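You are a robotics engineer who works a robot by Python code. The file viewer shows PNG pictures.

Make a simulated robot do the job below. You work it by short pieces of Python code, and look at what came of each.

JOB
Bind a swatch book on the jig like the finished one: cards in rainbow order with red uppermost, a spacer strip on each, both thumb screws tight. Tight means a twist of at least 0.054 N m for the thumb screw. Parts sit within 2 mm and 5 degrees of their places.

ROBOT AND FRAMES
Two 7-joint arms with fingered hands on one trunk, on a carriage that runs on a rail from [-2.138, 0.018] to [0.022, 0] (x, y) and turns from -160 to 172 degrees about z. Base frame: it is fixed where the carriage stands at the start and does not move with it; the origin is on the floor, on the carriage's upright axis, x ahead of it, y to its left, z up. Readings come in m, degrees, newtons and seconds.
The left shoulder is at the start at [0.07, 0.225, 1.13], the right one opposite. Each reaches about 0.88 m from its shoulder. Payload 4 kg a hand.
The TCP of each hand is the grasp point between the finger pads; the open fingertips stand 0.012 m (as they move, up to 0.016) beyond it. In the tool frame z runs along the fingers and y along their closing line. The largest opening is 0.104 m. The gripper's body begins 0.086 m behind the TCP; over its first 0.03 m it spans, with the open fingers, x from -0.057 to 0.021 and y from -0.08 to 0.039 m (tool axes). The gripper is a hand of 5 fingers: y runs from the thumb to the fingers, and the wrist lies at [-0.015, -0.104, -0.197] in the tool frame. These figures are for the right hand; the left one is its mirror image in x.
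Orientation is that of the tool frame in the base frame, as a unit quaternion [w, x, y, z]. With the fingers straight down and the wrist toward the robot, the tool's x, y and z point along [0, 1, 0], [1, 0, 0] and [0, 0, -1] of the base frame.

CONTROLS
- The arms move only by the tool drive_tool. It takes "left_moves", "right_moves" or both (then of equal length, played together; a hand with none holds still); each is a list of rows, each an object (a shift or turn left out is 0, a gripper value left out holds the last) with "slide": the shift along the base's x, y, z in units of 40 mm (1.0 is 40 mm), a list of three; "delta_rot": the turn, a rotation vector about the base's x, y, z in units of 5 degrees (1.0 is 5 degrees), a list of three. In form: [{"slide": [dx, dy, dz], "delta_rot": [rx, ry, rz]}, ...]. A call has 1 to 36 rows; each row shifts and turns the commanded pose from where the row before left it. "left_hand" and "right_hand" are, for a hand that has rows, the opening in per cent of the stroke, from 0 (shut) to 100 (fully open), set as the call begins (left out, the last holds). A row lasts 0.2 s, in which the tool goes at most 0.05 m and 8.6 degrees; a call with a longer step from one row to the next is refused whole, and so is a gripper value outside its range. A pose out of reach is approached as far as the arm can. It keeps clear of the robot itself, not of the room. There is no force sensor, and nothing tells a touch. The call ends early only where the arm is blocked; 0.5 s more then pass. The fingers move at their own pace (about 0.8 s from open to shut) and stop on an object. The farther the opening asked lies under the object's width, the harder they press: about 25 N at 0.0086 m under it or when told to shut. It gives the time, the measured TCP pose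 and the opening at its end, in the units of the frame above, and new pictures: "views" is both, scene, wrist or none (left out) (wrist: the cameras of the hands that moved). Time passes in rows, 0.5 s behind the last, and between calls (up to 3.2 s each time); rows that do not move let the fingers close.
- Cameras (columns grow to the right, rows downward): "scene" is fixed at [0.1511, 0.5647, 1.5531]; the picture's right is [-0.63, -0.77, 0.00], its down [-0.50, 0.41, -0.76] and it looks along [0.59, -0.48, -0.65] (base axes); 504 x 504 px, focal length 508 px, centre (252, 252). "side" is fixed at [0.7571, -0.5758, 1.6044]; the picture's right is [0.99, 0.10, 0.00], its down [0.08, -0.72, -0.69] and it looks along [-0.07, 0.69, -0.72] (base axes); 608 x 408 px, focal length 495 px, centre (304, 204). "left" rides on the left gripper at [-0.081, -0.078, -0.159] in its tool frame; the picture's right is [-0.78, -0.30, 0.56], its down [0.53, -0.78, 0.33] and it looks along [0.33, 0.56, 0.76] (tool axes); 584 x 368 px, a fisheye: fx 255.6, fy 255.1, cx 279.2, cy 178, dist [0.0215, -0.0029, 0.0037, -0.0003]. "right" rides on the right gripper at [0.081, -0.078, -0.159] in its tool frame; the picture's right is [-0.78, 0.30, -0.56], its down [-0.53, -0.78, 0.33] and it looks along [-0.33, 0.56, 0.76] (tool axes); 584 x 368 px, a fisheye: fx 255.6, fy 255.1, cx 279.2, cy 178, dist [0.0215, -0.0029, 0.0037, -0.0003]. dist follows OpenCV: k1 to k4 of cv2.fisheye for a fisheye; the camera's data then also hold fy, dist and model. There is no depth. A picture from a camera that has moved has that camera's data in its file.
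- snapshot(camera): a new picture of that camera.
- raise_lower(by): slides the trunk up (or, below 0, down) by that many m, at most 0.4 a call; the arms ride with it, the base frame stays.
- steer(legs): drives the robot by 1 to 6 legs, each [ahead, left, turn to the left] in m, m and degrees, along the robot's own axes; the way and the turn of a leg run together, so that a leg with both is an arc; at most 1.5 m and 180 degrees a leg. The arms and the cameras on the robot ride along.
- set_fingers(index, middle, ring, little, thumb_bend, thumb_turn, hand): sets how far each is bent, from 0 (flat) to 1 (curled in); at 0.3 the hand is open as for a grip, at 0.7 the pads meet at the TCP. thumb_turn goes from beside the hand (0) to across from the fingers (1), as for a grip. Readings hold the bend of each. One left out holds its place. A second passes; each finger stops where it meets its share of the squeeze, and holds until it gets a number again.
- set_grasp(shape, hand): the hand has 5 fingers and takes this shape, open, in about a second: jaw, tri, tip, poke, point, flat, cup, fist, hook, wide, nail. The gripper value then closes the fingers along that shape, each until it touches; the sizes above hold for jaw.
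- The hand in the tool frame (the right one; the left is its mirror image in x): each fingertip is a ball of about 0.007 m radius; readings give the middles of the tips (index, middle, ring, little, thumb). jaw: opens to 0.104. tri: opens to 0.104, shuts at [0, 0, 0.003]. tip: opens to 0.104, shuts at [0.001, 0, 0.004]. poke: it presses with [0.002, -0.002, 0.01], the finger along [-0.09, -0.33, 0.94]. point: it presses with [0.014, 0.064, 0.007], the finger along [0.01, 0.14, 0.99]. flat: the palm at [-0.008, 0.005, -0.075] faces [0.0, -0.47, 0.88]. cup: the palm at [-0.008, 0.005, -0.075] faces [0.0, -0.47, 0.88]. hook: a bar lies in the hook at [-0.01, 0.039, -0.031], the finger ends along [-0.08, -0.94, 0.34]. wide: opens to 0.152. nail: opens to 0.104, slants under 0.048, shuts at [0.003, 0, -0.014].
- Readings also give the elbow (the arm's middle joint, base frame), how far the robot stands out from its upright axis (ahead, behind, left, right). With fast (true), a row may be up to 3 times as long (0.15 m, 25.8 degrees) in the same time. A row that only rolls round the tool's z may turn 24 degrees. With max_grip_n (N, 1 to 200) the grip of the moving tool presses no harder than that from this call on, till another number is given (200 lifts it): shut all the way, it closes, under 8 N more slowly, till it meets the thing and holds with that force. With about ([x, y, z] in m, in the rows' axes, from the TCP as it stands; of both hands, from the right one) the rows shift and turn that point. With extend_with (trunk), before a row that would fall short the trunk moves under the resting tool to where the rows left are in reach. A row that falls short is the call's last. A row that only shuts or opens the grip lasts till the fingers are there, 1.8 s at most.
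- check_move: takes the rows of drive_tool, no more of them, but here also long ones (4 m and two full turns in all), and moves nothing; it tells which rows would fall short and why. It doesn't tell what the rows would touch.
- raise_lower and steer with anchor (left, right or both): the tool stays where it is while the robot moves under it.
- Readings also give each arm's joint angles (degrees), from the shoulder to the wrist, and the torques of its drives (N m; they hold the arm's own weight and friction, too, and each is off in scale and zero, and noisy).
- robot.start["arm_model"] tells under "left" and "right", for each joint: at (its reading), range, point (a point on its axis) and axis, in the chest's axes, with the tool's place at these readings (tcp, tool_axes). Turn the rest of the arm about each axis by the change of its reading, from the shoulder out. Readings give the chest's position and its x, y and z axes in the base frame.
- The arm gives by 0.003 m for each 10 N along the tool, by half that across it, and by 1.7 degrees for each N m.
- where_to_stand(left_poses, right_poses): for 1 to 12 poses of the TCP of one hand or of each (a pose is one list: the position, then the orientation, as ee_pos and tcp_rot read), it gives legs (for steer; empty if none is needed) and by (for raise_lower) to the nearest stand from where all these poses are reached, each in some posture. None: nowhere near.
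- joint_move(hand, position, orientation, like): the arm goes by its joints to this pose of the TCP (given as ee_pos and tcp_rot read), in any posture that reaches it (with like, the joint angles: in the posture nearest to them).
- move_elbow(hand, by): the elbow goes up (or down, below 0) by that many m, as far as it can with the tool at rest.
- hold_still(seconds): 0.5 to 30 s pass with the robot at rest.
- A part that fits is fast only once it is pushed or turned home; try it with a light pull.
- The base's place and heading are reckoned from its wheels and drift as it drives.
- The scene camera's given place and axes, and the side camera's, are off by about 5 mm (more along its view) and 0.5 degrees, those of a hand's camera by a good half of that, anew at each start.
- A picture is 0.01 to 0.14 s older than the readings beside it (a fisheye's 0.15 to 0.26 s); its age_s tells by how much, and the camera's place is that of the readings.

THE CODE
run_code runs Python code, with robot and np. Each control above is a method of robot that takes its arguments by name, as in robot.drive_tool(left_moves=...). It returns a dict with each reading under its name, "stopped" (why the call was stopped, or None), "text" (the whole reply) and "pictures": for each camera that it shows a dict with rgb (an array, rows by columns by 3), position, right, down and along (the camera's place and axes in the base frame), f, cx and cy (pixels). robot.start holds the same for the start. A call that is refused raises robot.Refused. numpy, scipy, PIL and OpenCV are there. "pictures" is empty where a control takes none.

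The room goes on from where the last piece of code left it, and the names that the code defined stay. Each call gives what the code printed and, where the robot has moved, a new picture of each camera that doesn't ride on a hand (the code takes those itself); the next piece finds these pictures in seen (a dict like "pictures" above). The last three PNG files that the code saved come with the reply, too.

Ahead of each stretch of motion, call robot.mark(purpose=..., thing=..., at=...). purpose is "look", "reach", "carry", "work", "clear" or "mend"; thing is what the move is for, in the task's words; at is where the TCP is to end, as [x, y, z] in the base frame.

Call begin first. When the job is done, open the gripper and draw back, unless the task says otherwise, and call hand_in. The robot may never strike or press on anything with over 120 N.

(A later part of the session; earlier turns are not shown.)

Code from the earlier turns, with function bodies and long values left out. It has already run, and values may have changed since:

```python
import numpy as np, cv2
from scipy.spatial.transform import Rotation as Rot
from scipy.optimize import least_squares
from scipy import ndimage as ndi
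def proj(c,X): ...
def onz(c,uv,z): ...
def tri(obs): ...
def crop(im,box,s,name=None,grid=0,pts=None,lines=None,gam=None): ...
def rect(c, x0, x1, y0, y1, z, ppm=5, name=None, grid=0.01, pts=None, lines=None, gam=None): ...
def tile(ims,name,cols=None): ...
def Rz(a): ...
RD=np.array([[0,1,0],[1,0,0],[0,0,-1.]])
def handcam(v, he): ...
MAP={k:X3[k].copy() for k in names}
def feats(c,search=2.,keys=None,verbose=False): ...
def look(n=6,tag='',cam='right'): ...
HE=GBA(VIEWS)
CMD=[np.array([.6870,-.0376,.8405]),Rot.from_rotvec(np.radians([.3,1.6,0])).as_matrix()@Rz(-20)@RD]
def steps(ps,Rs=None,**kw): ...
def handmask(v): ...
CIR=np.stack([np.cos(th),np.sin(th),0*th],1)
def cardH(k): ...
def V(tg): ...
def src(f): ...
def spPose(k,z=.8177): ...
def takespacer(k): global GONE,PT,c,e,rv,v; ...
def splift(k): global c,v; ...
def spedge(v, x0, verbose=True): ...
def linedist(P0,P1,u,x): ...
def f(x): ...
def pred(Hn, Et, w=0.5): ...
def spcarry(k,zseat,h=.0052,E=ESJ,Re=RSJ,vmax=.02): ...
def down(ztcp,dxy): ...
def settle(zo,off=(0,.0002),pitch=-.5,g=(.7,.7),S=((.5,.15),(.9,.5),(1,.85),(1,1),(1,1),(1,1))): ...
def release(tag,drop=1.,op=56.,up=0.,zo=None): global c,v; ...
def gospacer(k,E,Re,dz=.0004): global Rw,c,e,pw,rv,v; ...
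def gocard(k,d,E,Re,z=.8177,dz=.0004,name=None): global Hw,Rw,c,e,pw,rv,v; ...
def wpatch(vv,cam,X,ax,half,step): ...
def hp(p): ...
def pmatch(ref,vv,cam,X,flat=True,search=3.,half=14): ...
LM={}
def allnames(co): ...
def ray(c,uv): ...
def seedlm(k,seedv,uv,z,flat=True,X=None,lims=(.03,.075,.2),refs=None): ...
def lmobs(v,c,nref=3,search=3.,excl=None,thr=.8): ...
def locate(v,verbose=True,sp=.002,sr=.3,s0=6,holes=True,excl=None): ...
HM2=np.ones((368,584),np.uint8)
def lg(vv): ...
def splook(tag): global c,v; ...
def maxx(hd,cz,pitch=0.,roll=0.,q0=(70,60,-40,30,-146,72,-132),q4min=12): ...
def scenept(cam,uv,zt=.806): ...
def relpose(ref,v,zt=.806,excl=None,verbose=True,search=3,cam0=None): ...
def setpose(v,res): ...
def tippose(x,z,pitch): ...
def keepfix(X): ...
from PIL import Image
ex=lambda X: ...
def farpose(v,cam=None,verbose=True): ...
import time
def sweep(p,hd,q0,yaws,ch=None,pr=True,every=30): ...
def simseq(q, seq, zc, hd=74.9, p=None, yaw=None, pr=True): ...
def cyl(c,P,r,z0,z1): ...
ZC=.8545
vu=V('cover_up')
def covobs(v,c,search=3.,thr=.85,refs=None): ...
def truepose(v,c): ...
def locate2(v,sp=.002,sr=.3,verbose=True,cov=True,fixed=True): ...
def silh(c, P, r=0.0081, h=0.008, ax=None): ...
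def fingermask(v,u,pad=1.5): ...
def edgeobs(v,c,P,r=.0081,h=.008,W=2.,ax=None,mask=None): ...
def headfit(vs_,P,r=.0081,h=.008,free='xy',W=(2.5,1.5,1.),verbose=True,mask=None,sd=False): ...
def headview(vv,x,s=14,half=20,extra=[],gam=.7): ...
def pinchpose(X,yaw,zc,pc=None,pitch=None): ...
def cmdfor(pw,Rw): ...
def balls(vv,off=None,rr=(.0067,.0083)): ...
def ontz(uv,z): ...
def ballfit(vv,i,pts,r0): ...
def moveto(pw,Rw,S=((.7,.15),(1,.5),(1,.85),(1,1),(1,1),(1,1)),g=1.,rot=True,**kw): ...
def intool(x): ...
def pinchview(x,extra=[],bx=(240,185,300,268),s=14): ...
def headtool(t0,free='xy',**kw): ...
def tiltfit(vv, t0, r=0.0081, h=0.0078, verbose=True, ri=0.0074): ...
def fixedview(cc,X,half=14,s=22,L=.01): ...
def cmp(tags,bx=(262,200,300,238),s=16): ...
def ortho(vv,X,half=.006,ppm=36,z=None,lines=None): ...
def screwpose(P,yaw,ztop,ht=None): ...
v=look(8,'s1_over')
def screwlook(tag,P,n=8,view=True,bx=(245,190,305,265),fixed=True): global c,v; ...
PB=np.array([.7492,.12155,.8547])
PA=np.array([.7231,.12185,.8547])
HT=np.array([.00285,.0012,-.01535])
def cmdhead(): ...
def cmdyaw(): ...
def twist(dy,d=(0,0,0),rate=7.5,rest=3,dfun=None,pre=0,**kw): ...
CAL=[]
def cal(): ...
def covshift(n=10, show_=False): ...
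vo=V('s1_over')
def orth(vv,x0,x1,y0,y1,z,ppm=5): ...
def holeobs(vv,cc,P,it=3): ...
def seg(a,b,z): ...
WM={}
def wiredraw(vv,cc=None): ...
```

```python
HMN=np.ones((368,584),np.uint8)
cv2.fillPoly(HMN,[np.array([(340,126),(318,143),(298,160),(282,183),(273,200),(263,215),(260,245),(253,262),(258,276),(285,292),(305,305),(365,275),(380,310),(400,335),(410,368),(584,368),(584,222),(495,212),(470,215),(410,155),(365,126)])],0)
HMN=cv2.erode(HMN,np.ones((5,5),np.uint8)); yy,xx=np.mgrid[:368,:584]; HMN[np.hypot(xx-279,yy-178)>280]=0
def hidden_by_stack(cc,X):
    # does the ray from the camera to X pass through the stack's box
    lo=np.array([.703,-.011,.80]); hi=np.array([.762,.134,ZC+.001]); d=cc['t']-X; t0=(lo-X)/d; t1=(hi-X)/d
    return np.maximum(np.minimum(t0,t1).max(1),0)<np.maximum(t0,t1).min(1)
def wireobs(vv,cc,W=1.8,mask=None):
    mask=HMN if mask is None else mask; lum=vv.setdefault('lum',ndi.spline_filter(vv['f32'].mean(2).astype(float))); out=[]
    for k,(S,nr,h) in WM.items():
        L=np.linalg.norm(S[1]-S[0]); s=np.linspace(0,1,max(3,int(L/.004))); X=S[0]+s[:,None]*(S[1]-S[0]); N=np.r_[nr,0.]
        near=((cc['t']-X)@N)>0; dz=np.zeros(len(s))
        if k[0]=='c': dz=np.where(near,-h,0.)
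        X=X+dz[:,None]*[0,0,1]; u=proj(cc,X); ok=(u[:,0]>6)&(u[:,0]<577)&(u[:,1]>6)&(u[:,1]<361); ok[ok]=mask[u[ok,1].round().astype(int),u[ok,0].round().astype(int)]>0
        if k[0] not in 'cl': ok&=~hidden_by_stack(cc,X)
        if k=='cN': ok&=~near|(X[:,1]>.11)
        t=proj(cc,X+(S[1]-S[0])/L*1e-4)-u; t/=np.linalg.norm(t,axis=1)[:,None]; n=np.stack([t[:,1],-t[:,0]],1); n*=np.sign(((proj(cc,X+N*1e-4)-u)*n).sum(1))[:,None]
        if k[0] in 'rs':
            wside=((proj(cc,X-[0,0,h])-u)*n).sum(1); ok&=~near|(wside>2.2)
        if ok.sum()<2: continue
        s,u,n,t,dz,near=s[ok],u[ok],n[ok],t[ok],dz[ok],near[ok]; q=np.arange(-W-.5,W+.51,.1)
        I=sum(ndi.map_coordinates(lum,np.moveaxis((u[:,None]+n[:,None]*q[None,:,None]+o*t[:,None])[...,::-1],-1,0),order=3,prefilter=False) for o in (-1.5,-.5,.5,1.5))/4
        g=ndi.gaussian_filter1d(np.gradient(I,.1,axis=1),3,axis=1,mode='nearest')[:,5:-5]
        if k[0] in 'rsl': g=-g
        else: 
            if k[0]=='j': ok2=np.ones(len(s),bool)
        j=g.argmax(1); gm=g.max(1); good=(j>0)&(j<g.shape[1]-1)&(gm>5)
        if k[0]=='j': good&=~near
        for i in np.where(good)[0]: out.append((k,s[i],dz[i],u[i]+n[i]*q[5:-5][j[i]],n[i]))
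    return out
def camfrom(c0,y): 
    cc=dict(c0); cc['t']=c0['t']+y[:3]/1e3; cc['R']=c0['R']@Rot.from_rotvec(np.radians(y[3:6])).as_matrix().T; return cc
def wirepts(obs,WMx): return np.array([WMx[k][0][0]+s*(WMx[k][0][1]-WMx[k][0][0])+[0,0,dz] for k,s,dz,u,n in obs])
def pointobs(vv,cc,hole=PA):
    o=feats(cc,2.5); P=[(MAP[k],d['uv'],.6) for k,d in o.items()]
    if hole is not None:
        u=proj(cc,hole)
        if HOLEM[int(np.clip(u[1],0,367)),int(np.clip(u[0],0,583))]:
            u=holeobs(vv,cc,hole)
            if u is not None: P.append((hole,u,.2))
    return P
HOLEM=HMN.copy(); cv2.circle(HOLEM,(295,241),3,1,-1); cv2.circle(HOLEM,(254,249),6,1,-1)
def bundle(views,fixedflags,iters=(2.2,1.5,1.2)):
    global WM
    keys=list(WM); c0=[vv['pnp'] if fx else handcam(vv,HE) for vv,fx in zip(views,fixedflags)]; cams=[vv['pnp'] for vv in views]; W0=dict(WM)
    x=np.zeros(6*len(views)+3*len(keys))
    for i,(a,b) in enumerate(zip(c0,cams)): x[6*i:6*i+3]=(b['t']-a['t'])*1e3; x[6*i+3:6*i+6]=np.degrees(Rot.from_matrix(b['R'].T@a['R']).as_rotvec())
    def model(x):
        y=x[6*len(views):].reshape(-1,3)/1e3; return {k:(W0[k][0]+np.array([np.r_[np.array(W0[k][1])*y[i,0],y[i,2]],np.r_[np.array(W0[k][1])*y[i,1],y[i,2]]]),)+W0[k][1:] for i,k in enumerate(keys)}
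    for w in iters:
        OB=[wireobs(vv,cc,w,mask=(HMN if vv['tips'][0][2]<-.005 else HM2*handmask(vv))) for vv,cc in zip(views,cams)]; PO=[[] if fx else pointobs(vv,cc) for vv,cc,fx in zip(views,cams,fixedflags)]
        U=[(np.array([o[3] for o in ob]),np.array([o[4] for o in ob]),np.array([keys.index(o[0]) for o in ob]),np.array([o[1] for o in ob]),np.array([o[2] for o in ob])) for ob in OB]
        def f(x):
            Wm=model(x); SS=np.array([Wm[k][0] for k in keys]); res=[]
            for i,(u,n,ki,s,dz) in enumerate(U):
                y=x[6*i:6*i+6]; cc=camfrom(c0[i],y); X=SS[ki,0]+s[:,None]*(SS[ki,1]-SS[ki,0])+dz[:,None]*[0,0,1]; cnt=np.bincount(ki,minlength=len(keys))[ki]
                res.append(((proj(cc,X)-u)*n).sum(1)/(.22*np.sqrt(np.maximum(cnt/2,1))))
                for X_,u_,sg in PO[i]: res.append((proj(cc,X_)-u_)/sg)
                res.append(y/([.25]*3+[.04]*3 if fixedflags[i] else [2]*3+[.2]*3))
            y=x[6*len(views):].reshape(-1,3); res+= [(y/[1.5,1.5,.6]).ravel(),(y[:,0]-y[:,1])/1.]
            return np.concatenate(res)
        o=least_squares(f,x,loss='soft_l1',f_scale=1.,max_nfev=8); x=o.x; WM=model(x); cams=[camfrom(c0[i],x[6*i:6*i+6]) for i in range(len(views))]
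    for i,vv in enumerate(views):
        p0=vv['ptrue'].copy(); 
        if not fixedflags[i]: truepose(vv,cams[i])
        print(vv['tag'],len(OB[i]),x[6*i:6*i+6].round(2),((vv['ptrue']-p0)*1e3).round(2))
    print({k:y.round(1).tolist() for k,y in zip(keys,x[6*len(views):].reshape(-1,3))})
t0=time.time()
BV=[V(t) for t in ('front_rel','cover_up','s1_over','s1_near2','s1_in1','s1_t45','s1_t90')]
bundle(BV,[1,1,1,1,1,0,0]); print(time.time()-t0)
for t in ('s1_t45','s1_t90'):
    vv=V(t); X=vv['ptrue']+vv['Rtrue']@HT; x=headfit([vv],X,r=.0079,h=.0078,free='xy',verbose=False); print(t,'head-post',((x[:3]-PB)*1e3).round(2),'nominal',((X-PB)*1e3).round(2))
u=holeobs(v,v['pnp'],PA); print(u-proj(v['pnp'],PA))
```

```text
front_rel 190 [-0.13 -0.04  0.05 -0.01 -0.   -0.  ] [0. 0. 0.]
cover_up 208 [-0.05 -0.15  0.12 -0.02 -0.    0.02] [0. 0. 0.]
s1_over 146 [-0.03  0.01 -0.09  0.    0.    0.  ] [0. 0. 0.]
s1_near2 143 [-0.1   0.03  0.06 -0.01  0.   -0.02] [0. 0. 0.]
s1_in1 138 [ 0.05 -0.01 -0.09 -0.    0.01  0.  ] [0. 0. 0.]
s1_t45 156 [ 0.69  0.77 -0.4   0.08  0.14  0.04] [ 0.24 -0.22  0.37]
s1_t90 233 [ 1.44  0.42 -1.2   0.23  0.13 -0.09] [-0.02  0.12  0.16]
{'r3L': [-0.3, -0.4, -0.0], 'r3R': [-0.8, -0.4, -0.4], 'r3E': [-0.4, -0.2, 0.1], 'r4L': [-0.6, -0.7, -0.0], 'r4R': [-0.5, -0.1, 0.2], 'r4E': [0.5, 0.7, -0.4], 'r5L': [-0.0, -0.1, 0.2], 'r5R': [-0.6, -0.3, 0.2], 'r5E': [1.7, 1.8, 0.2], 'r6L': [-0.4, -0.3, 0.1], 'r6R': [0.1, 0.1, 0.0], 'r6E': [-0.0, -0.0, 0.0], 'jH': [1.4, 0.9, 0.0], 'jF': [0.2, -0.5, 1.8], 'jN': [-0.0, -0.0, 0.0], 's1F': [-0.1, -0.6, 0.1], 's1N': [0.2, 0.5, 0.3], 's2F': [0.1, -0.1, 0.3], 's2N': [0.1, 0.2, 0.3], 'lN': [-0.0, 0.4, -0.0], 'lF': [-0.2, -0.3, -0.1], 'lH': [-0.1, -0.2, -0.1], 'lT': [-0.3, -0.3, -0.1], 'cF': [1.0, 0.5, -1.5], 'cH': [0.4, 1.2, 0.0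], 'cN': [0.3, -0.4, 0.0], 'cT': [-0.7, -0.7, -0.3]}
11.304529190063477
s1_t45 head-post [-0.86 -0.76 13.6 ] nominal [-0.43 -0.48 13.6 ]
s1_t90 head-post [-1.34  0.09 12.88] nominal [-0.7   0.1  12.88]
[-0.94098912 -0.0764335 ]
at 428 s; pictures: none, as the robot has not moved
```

```python
ob=[]
for tg in ('front_rel','cover_up','s1_via','s1n_up','s1_over','s1_near2','s1_in1','s1_t90','s1_t90','s1_t90'):
    vv=V(tg); u=holeobs(vv,vv['pnp'],PA); ob.append((vv['pnp'],u))
PAb,e=tri(ob); print(PAb.round(5),np.round(e,2).tolist())
ob=[]
for tg in ('front_rel','cover_up','s1_via','s1n_up'):
    vv=V(tg); u=holeobs(vv,vv['pnp'],PB); ob.append(onz(vv['pnp'],u,PAb[2])-onz(vv['pnp'],holeobs(vv,vv['pnp'],PA),PAb[2]))
print((np.array(ob)*1e3).round(2))
def locate3(vv,hole=True,verbose=True,cover=True,sp=2.,sr=.2,lm=True):
    c0=handcam(vv,HE); y=np.zeros(6); L={}
    if lm and abs(np.degrees(Rot.from_matrix(vv['Rt']@RD.T).as_rotvec())[2])<25:
        cc=locate2(vv,verbose=False,cov=False); L=lmobs(vv,cc,search=2.); L.pop('ts1',None); y[:3]=(cc['t']-c0['t'])*1e3; y[3:]=np.degrees(Rot.from_matrix(cc['R'].T@c0['R']).as_rotvec())
    else: y[:3]=[.7,.5,-1.]
    for w in (2.5,1.6,1.2):
        cc=camfrom(c0,y); ob=[o for o in wireobs(vv,cc,w) if cover or o[0][0] not in 'cl']; X=wirepts(ob,WM); u=np.array([o[3] for o in ob]); n=np.array([o[4] for o in ob]); ks=[o[0] for o in ob]; cnt=np.array([ks.count(k) for k in ks])
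        PO=pointobs(vv,cc,PAb if hole and cover else None)+[(LM[k][0],u_,.3 if k[:2]=='fl' or k=='s2' else .2) for k,u_ in L.items()]
        def f(y):
            cc=camfrom(c0,y); return np.concatenate([((proj(cc,X)-u)*n).sum(1)/(.25*np.sqrt(np.maximum(cnt/2,1)))]+[(proj(cc,X_)-u_)/sg for X_,u_,sg in PO]+[y/([sp]*3+[sr]*3)])
        o=least_squares(f,y,loss='soft_l1'); y=o.x
    cc=camfrom(c0,y); truepose(vv,cc); J=o.jac; sdv=np.sqrt(np.diag(np.linalg.inv(J.T@J)))
    if verbose: print('loc',y.round(2),'sd',sdv[:3].round(2),'edges',len(ob),'pts',len(PO),'true',vv['ptrue'].round(4),'rms %.2f'%np.sqrt(np.mean((((proj(cc,X)-u)*n).sum(1))**2)))
    return cc
for t in ('s1_in1','s1_t45','s1_t90'): locate3(V(t))
c=v['pnp']
```

```text
[0.72332 0.12175 0.85402] [[-0.19, 0.01], [-0.16, -0.22], [0.19, 0.52], [0.19, 0.2], [-0.05, -0.14], [-0.15, -0.42], [0.08, -0.31], [0.27, -0.07], [0.27, -0.07], [0.27, -0.07]]
[[25.72 -0.15  0.  ]
 [25.88 -0.19  0.  ]
 [25.88 -0.46  0.  ]
 [26.02 -0.19  0.  ]]
loc [ 0.27 -0.13 -0.81  0.06  0.07  0.  ] sd [0.16 0.21 0.16] edges 138 pts 17 true [0.7479 0.1183 0.8526] rms 0.11
loc [ 0.62  0.76 -0.43  0.09  0.12  0.04] sd [0.64 0.4  0.39] edges 156 pts 1 true [0.7462 0.1194 0.8529] rms 0.21
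loc [ 1.43  0.38 -1.19  0.23  0.12 -0.08] sd [0.42 0.28 0.28] edges 234 pts 3 true [0.7455 0.1223 0.8522] rms 0.21
at 428 s; pictures: none, as the robot has not moved
```

```python
PA=np.array([.7233,.12175,.8545]); PB=np.array([.7493,.12155,.8545])
def screwlook(tag,P,n=8,view=True,bx=(245,190,305,265),ht=None,**kw):
    global v,c
    v=look(n,tag); c=locate3(v,**kw)
    X=v['ptrue']+v['Rtrue']@(HT if ht is None else ht); x=headfit([v],X,r=.008,h=.0078,free='xy',verbose=False); t=v['Rtrue'].T@(x[:3]-v['ptrue'])
    print('head in tool',(t*1e3).round(2),'head-post',((x[:3]-P)*1e3).round(2),'nominal',((X-P)*1e3).round(2))
    # height of the head if it stands on the post's axis: slide along the line of sight
    d=x[:3]-c['t']; s=-((x[:2]-P[:2])@d[:2])/(d[:2]@d[:2]); Y=x[:3]+s*d; v['onaxis']=Y; print('if on axis: top %.2f mm over post, across %.2f'%((Y[2]-P[2])*1e3,np.cross(d[:2]/np.linalg.norm(d[:2]),Y[:2]-P[:2])*1e3))
    if view:
        im=np.clip(v['f32'],0,255).astype(np.uint8)
        tile([crop(im,bx,14,grid=5,gam=.65),crop(im,bx,14,grid=5,gam=.65,lines=cyl(c,x,.008,x[2]-.0078,x[2])+[proj(c,P_+CIR*.0025) for P_ in (PA,PB)])],'a.png')
    return x
CAL[:]=CAL[:1]
r=twist(-45,(1.3,-.1,-.1))
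x=screwlook('s1_t135',PB); cal(); covshift()
crop(np.clip(v['f32'],0,255).astype(np.uint8),(60,20,460,360),3,'b.png',gam=.75,lines=wiredraw(v))
```

```text
t 429.6 stopped None tcp [0.746, 0.1235, 0.8527] rotv [  -0.1   -0.1 -124.8] w 0.0102 nail
  q [71.9, 78.8, -98.4, 57.9, -80.6, 103.2, -3.2] elbow [0.5945, -0.0018, 1.1745] chest [0.0208, -0.0011, 1.2066] base [0.0221, -0.0005, 74.9]
  bend [0.74, 0.99, 1.0, 1.0, 0.5, 1.0] tips [[0.0038, 0.0106, -0.0138], [-0.0075, -0.0029, -0.0567], [-0.0249, -0.0048, -0.0638], [-0.0373, -0.006, -0.0688], [0.0021, -0.0148, -0.0132]]
  tq [8.48, 4.28, 6.91, 1.13, -0.3, 0.77, -0.07]
err [ 0.2  0.9 -0.6]
loc [ 2.62 -0.31 -0.93  0.1   0.15 -0.27] sd [0.42 0.34 0.24] edges 240 pts 3 true [0.7486 0.1254 0.8521] rms 0.34
head in tool [  2.74   0.45 -15.35] head-post [ 1.32  1.88 12.96] nominal [ 0.98  1.21 12.96]
if on axis: top 10.85 mm over post, across -1.64
yaw -124.9 true-cmd at head [ 1.11  1.58 -1.19] reading-cmd [ 0.2  0.9 -0.6]
side [([-0.1, -0.16], 0.94), ([-0.19, 0.02], 0.95), None]
scene [None, ([-0.29, -0.25], 0.77), ([-0.23, -0.08], 0.98)]
at 430 s; pictures: scene, side, a.png, b.png
```

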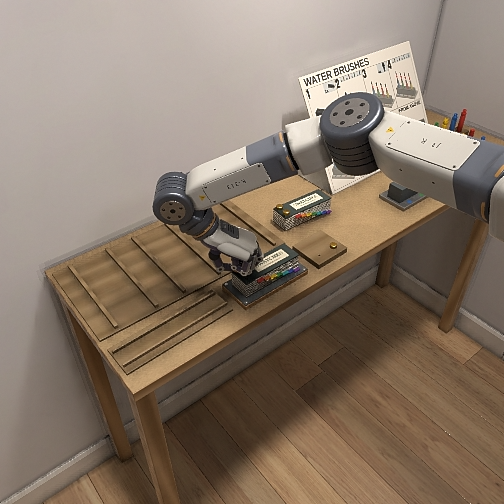

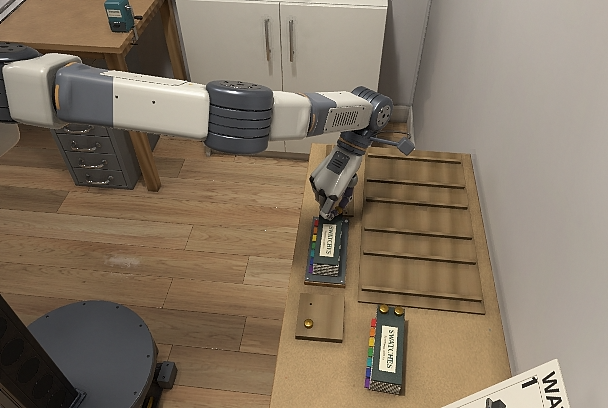

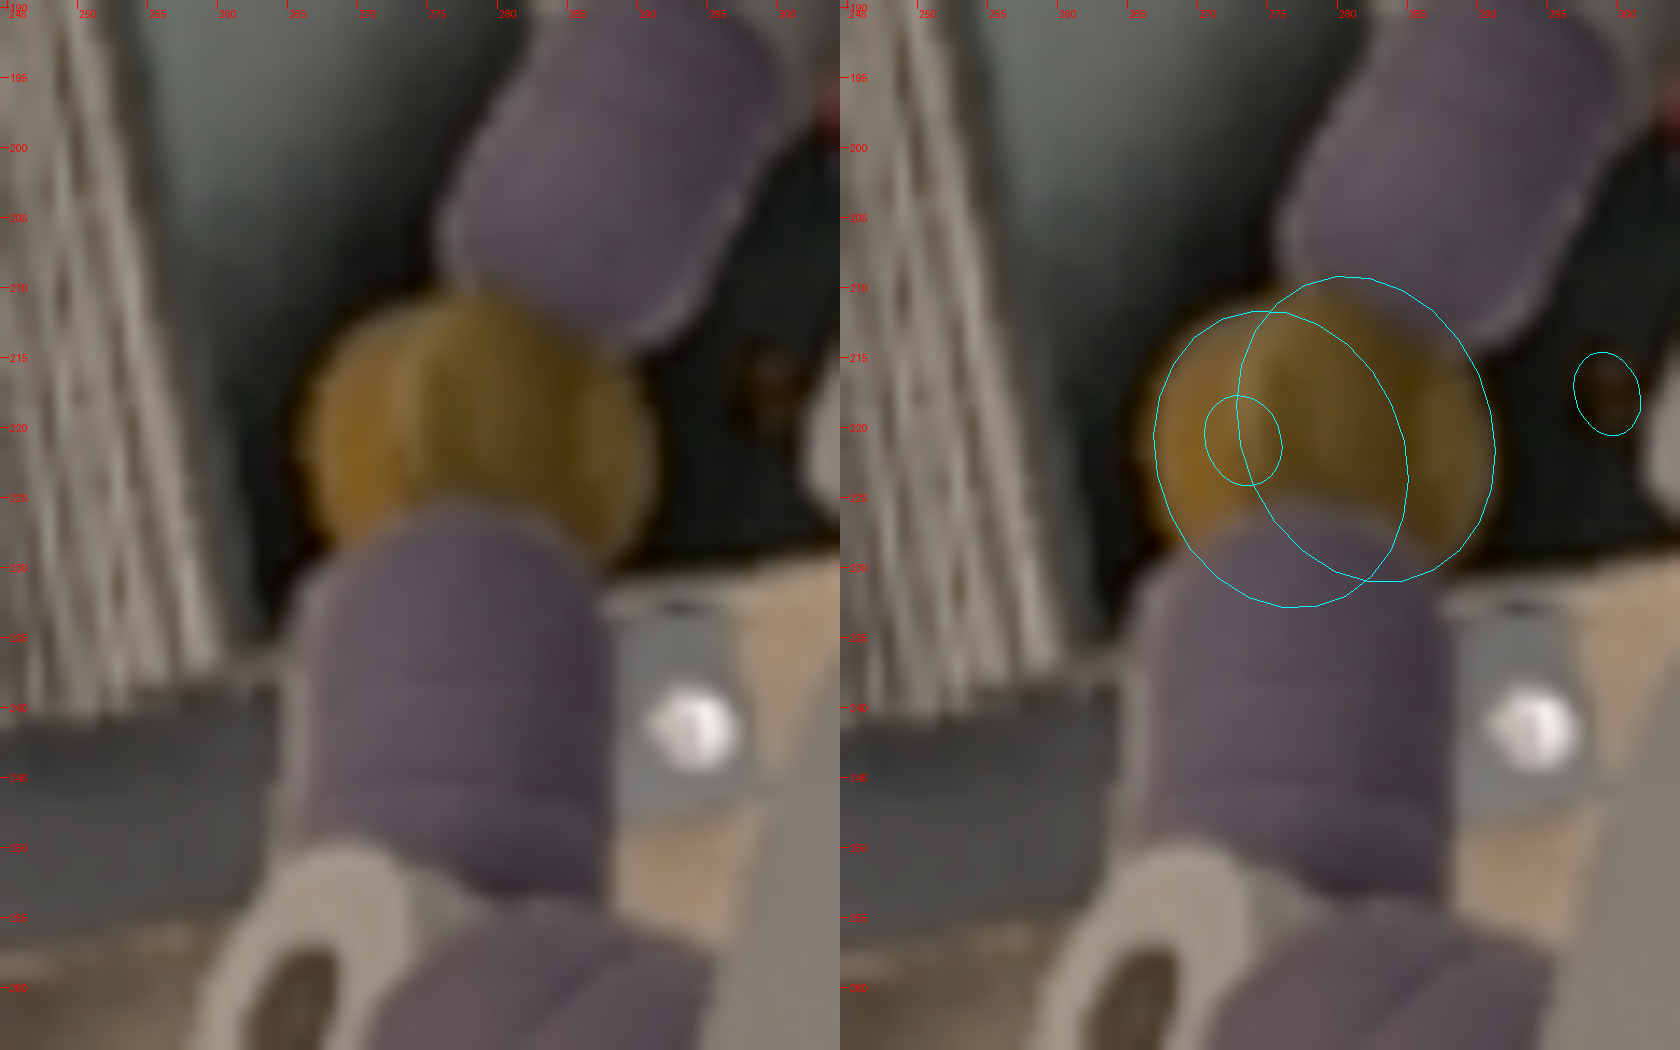

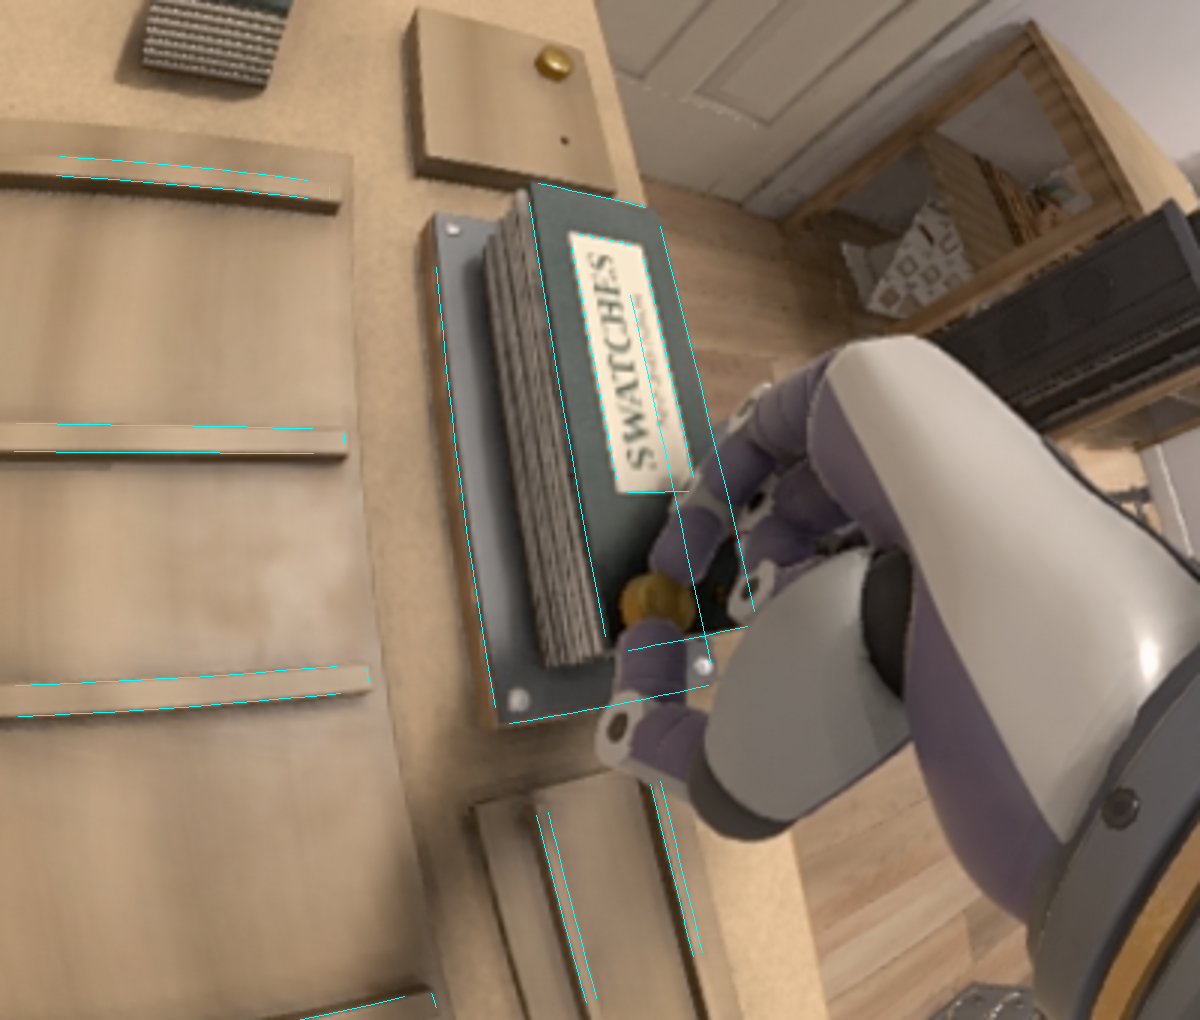

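```python
robot.mark(purpose='mend',thing='first thumb screw',at=[.748,.118,.854])
aim=PB[:2]+(Rz(10)@[.0003,0,0])[:2]
tgt=np.r_[aim,PB[2]+.0146]-np.array([1.4,.7,-1.9])/1e3; d=(tgt-cmdhead())*1e3; print(d.round(2))
r=twist(135,(d[0],d[1],0),rate=8.3,dfun=lambda s:np.array([0,0,d[2]/1e3*min(1,.4+s*8)]),pre=1)
x=screwlook('s1_back',PB); cal(); covshift()
```

```text
[-0.97 -0.27  2.35]
t 434.1 stopped None tcp [0.7493, 0.1162, 0.8544] rotv [-0.16 -0.32 10.3 ] w 0.0093 nail
  q [67.5, 109.2, -102.0, 107.1, -139.6, 47.5, -87.6] elbow [0.5519, -0.1621, 1.2317] chest [0.0204, -0.0006, 1.1989] base [0.0221, -0.0005, 74.9]
  bend [0.74, 0.99, 1.0, 1.0, 0.5, 1.0] tips [[0.0041, 0.0111, -0.0131], [-0.0075, -0.0029, -0.0567], [-0.0249, -0.0048, -0.0638], [-0.0373, -0.006, -0.0688], [0.0021, -0.0148, -0.0132]]
  tq [-0.22, 4.8, 8.83, 1.15, -0.73, 0.17, -0.01]
err [-0.3 -1.4 -1.3]
loc [ 2.17  1.16 -2.32  0.05  0.04  0.06] sd [0.16 0.22 0.16] edges 144 pts 17 true [0.7486 0.1186 0.8538] rms 0.17
head in tool [  3.74   0.17 -15.35] head-post [-1.21  0.82 14.67] nominal [-0.03  0.13 14.67]
if on axis: top 12.74 mm over post, across -0.02
yaw 10.1 true-cmd at head [ 1.07  0.78 -1.83] reading-cmd [-0.3 -1.4 -1.3]
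side [([-0.09, -0.13], 0.96), ([-0.18, 0.02], 0.95), None]
scene [None, None, ([-0.23, -0.07], 0.98)]
at 434 s; pictures: scene, side, a.png
```

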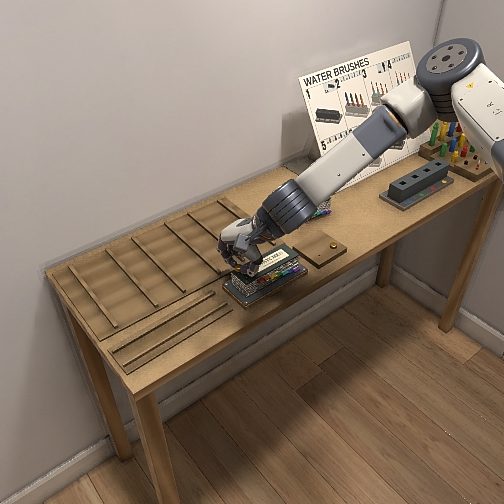

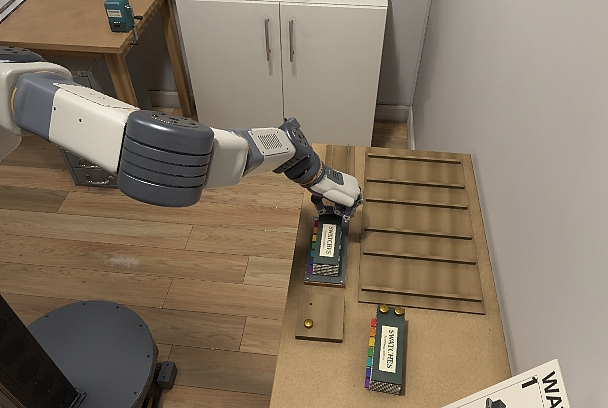

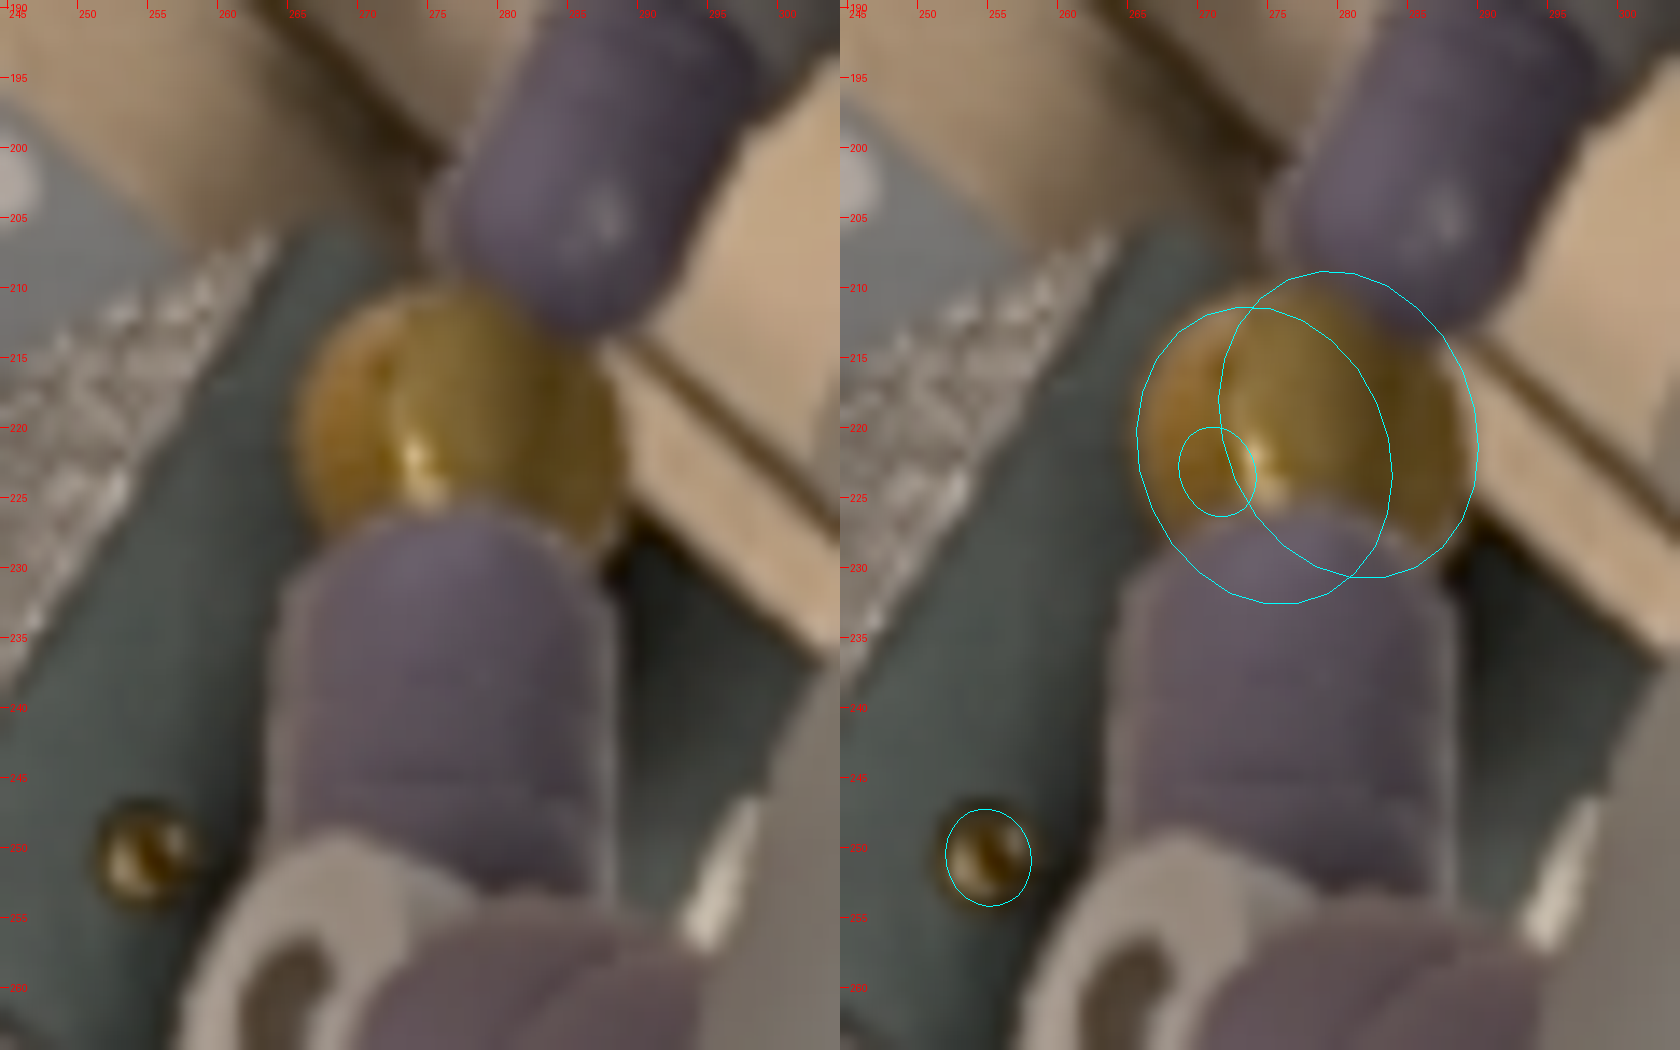

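```python
p=CMD[0].copy(); d=np.array([0,0,-1.3])/1e3
r=steps([p+d*.5,p+d,p+d,p+d])
x=screwlook('s1_back2',PB,view=False); cal(); covshift()
cmp(['s1_near2','s1_back','s1_back2'],bx=(260,196,298,240),s=16)
```

```text
t 435.2 stopped None tcp [0.7501, 0.1173, 0.8551] rotv [-0.16 -0.32 10.3 ] w 0.0092 nail
  q [67.4, 109.1, -102.1, 106.8, -139.6, 47.2, -87.5] elbow [0.5519, -0.1621, 1.2317] chest [0.0203, -0.0004, 1.1989] base [0.0221, -0.0005, 74.9]
  bend [0.74, 0.99, 1.0, 1.0, 0.5, 1.0] tips [[0.0041, 0.0111, -0.0131], [-0.0075, -0.0029, -0.0567], [-0.0249, -0.0048, -0.0638], [-0.0373, -0.006, -0.0688], [0.0029, -0.0154, -0.0155]]
  tq [-0.62, 4.86, 9.21, 1.82, -0.6, 0.2, -0.13]
err [ 0.5 -0.3  0.7]
loc [ 0.11  0.72 -1.4  -0.08 -0.02  0.02] sd [0.16 0.21 0.16] edges 142 pts 16 true [0.7498 0.1179 0.8529] rms 0.19
head in tool [  3.63   0.45 -15.35] head-post [ 0.25  0.03 13.73] nominal [ 1.13 -0.6  13.73]
if on axis: top 13.98 mm over post, across 0.17
yaw 10.1 true-cmd at head [ 2.23  0.05 -1.47] reading-cmd [ 0.5 -0.3  0.7]
side [([-0.07, -0.11], 0.96), ([-0.15, 0.03], 0.96), None]
scene [None, None, ([-0.14, -0.2], 0.98)]
at 435 s; pictures: scene, side, a.png
```

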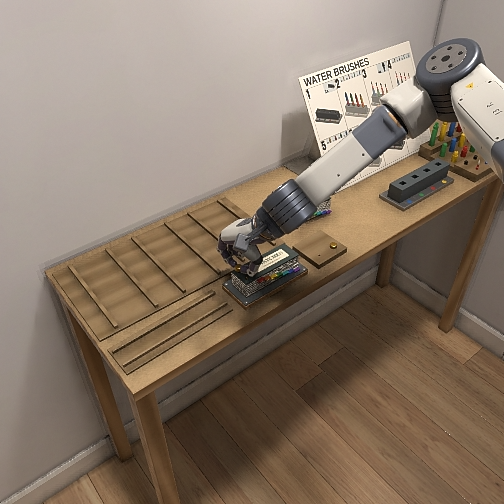

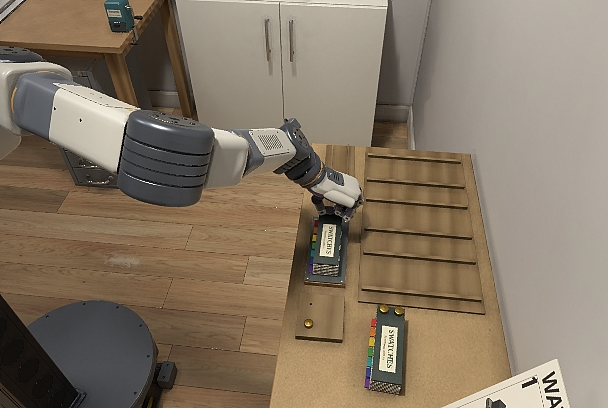

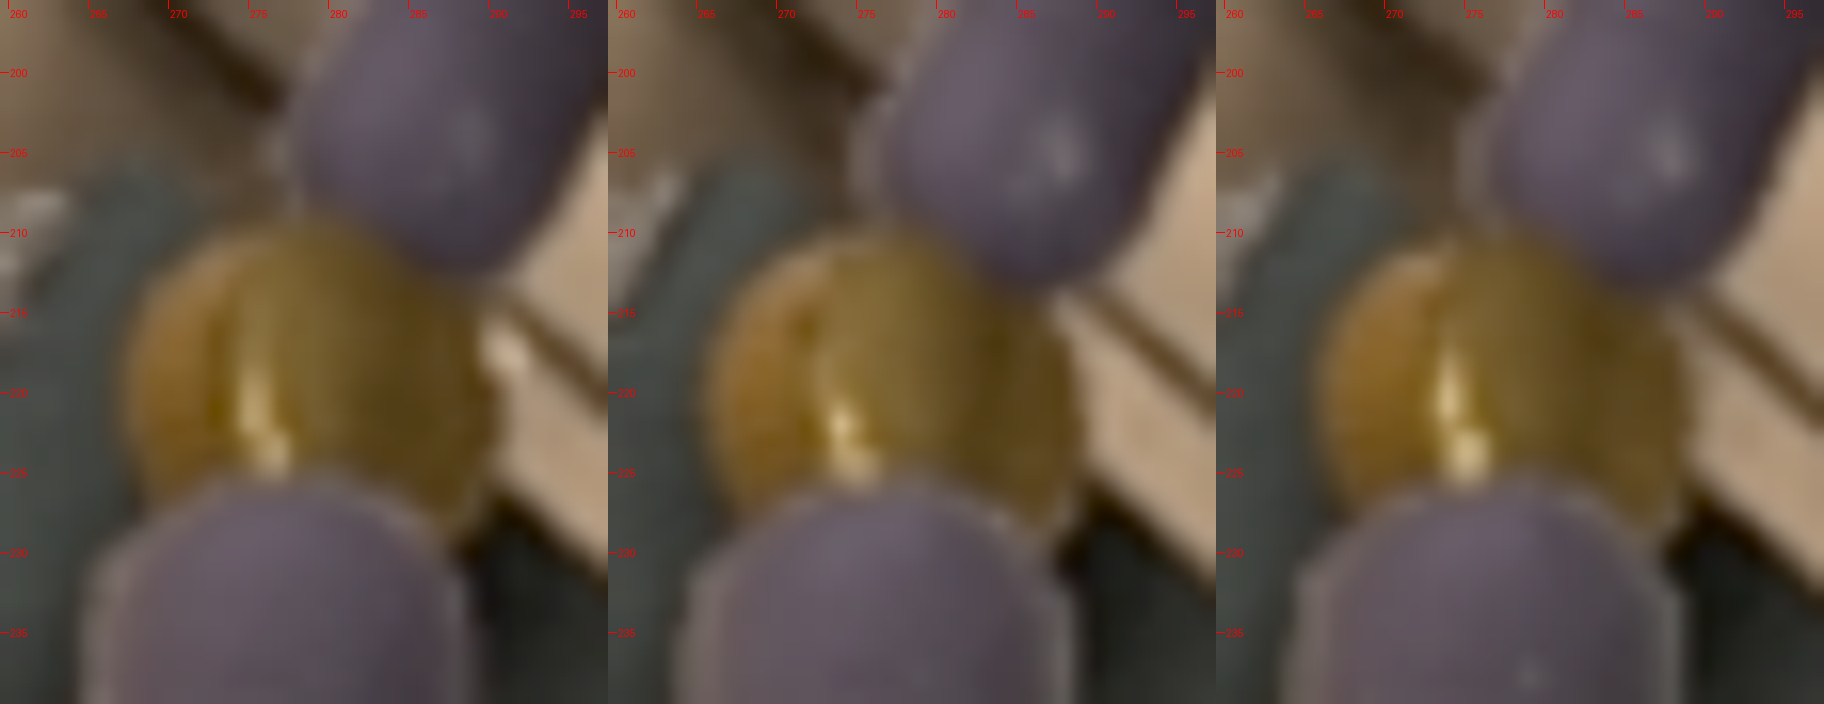

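```python
HT0=HT.copy()
p=CMD[0].copy(); d=np.array([-.35,.15,-1.5])/1e3
r=steps([p+d*[.8,.8,.3],p+d*[1,1,.7],p+d,p+d,p+d])
x=screwlook('s1_in2',PB,view=False); cal(); covshift()
cmp(['s1_back','s1_back2','s1_in2'],bx=(260,196,298,240),s=16)
```

```text
t 436.5 stopped None tcp [0.7487, 0.1177, 0.8551] rotv [-0.16 -0.32 10.3 ] w 0.0091 nail
  q [67.4, 109.1, -102.1, 107.0, -139.8, 47.3, -87.3] elbow [0.5519, -0.1621, 1.2317] chest [0.0201, -0.0005, 1.1989] base [0.0221, -0.0005, 74.9]
  bend [0.74, 0.99, 1.0, 1.0, 0.5, 1.0] tips [[0.0041, 0.0111, -0.0131], [-0.0075, -0.0029, -0.0567], [-0.0249, -0.0048, -0.0638], [-0.0373, -0.006, -0.0688], [0.0031, -0.0136, -0.0149]]
  tq [-1.2, 3.68, 8.13, 2.55, -0.41, 0.06, -0.1]
err [-0.5 -0.   2.2]
loc [-0.07 -0.41 -2.4   0.06  0.08  0.02] sd [0.17 0.24 0.16] edges 142 pts 16 true [0.7488 0.1184 0.8528] rms 0.20
head in tool [  2.99   1.08 -15.35] head-post [-0.02  0.   13.66] nominal [ 0.12 -0.11 13.66]
if on axis: top 13.65 mm over post, across -0.01
yaw 10.1 true-cmd at head [ 1.58  0.38 -0.04] reading-cmd [-0.5 -0.   2.2]
side [([-0.3, -0.0], 0.95), ([-0.32, 0.08], 0.92), None]
scene [None, None, ([-0.12, -0.28], 0.98)]
at 437 s; pictures: scene, side, a.png
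```

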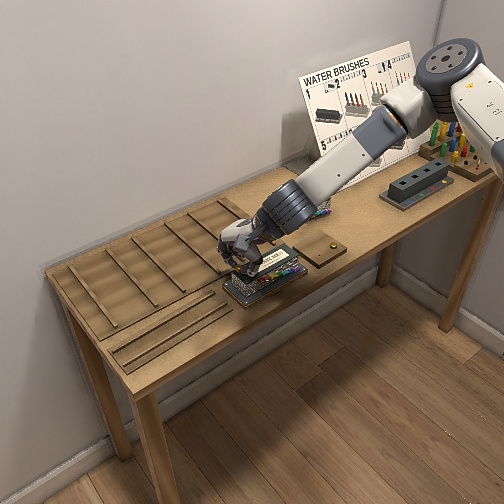

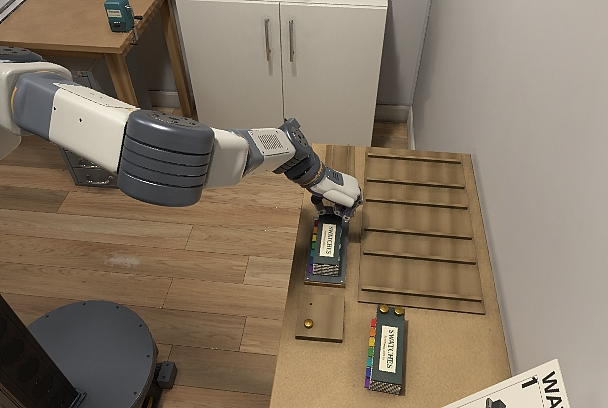

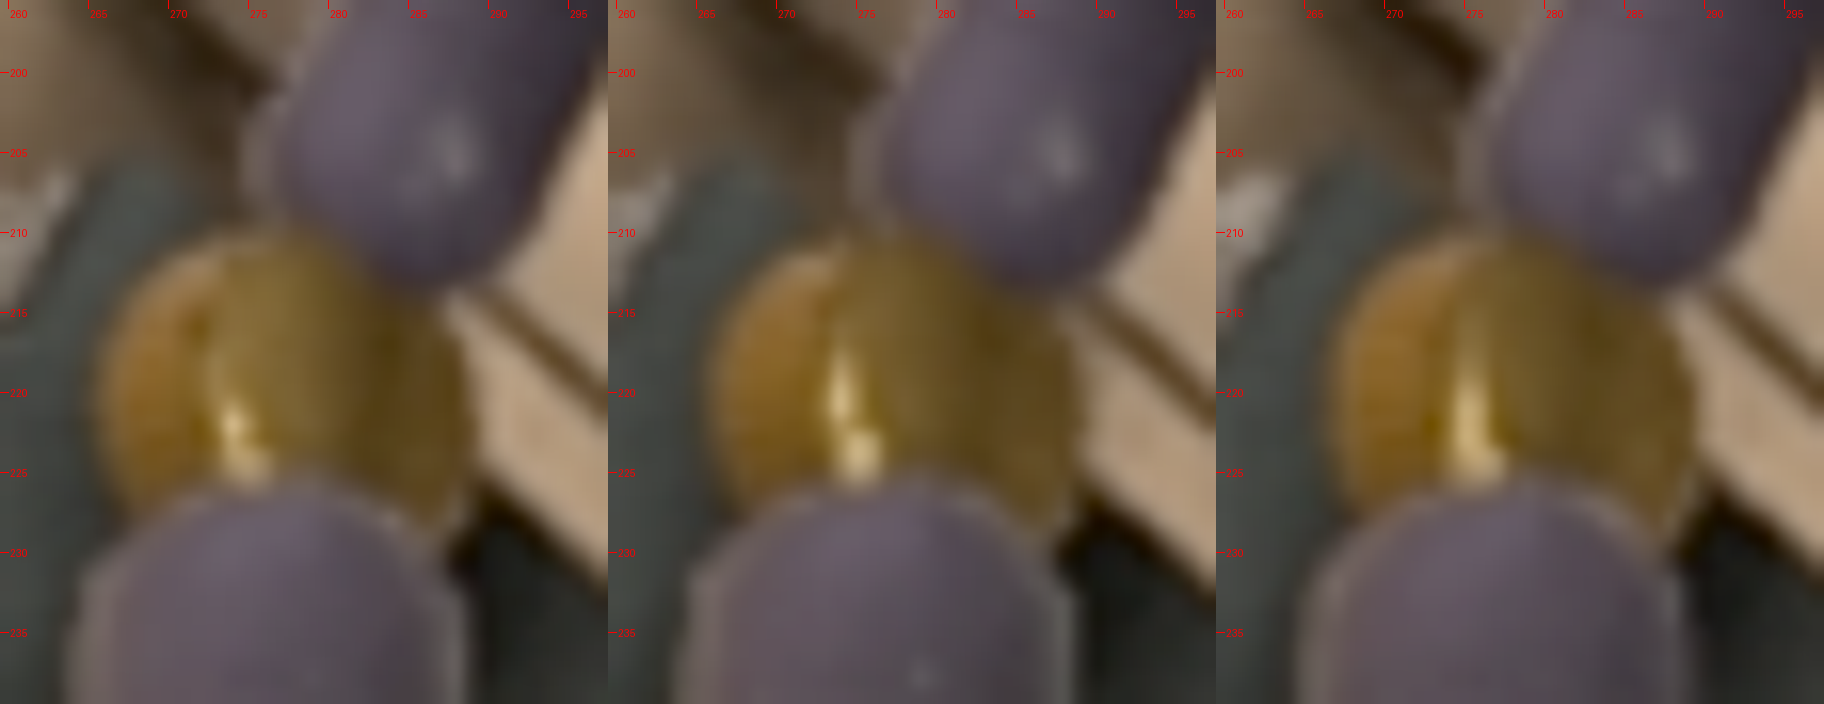

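```python
EY=np.array([[-180,1.7,1.85],[-170,1.6,1.8],[-125,1.05,1.4],[-80,.85,.5],[-35,1.25,.1],[10,1.5,.35],[30,1.5,.5]])
def Eof(y): return np.array([np.interp(y,EY[:,0],EY[:,1]),np.interp(y,EY[:,0],EY[:,2]),0])/1e3
def stroke(dy,P,dz=0.,rate=5.,off=(0,0),zprof=None,**kw):
    # turn about the post's axis; the commanded head goes to P minus the arm's known error at each yaw
    y0=cmdyaw(); c0=cmdhead(); want=lambda s:np.r_[P[:2]+np.array(off)/1e3-Eof(y0+dy*s)[:2],c0[2]]
    e0=want(0)-c0; n=abs(dy)
    f=lambda s:want(s)-c0-e0*max(0,1-s*n/20)+np.array([0,0,dz/1e3*(s if zprof is None else zprof(s))])
    return twist(dy,rate=rate,dfun=f,**kw)
robot.mark(purpose='work',thing='first thumb screw',at=[float(a) for a in CMD[0]])
r=stroke(-90,PB,dz=.1)
x=screwlook('s1_u90',PB); cal(); covshift()
```

```text
t 441.0 stopped None tcp [0.7447, 0.1191, 0.8523] rotv [ -0.26  -0.09 -79.56] w 0.0085 nail
  q [68.7, 86.7, -93.8, 82.2, -105.6, 97.7, -27.8] elbow [0.5927, -0.0442, 1.1847] chest [0.0204, -0.0004, 1.1989] base [0.0221, -0.0005, 74.9]
  bend [0.74, 0.99, 1.0, 1.0, 0.5, 1.0] tips [[0.0041, 0.0111, -0.0131], [-0.0075, -0.0029, -0.0567], [-0.0249, -0.0048, -0.0638], [-0.0373, -0.006, -0.0688], [0.002, -0.0135, -0.0136]]
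  tq [6.25, 4.53, 8.51, 2.08, -0.58, 0.54, -0.09]
err [-0.4 -0.6 -0.7]
loc [ 1.48  2.14 -0.4  -0.02  0.24 -0.13] sd [0.52 0.3  0.28] edges 225 pts 2 true [0.7467 0.1221 0.8515] rms 0.22
head in tool [  4.5   -0.12 -15.35] head-post [ 1.83  1.45 12.31] nominal [ 0.45 -0.14 12.31]
if on axis: top 9.33 mm over post, across 0.67
yaw -79.9 true-cmd at head [ 1.3   0.36 -1.49] reading-cmd [-0.4 -0.6 -0.7]
side [([0.27, 0.11], 0.89), ([0.16, 0.06], 0.95), None]
scene [None, None, ([0.2, 0.29], 0.98)]
at 441 s; pictures: scene, side, a.png
```

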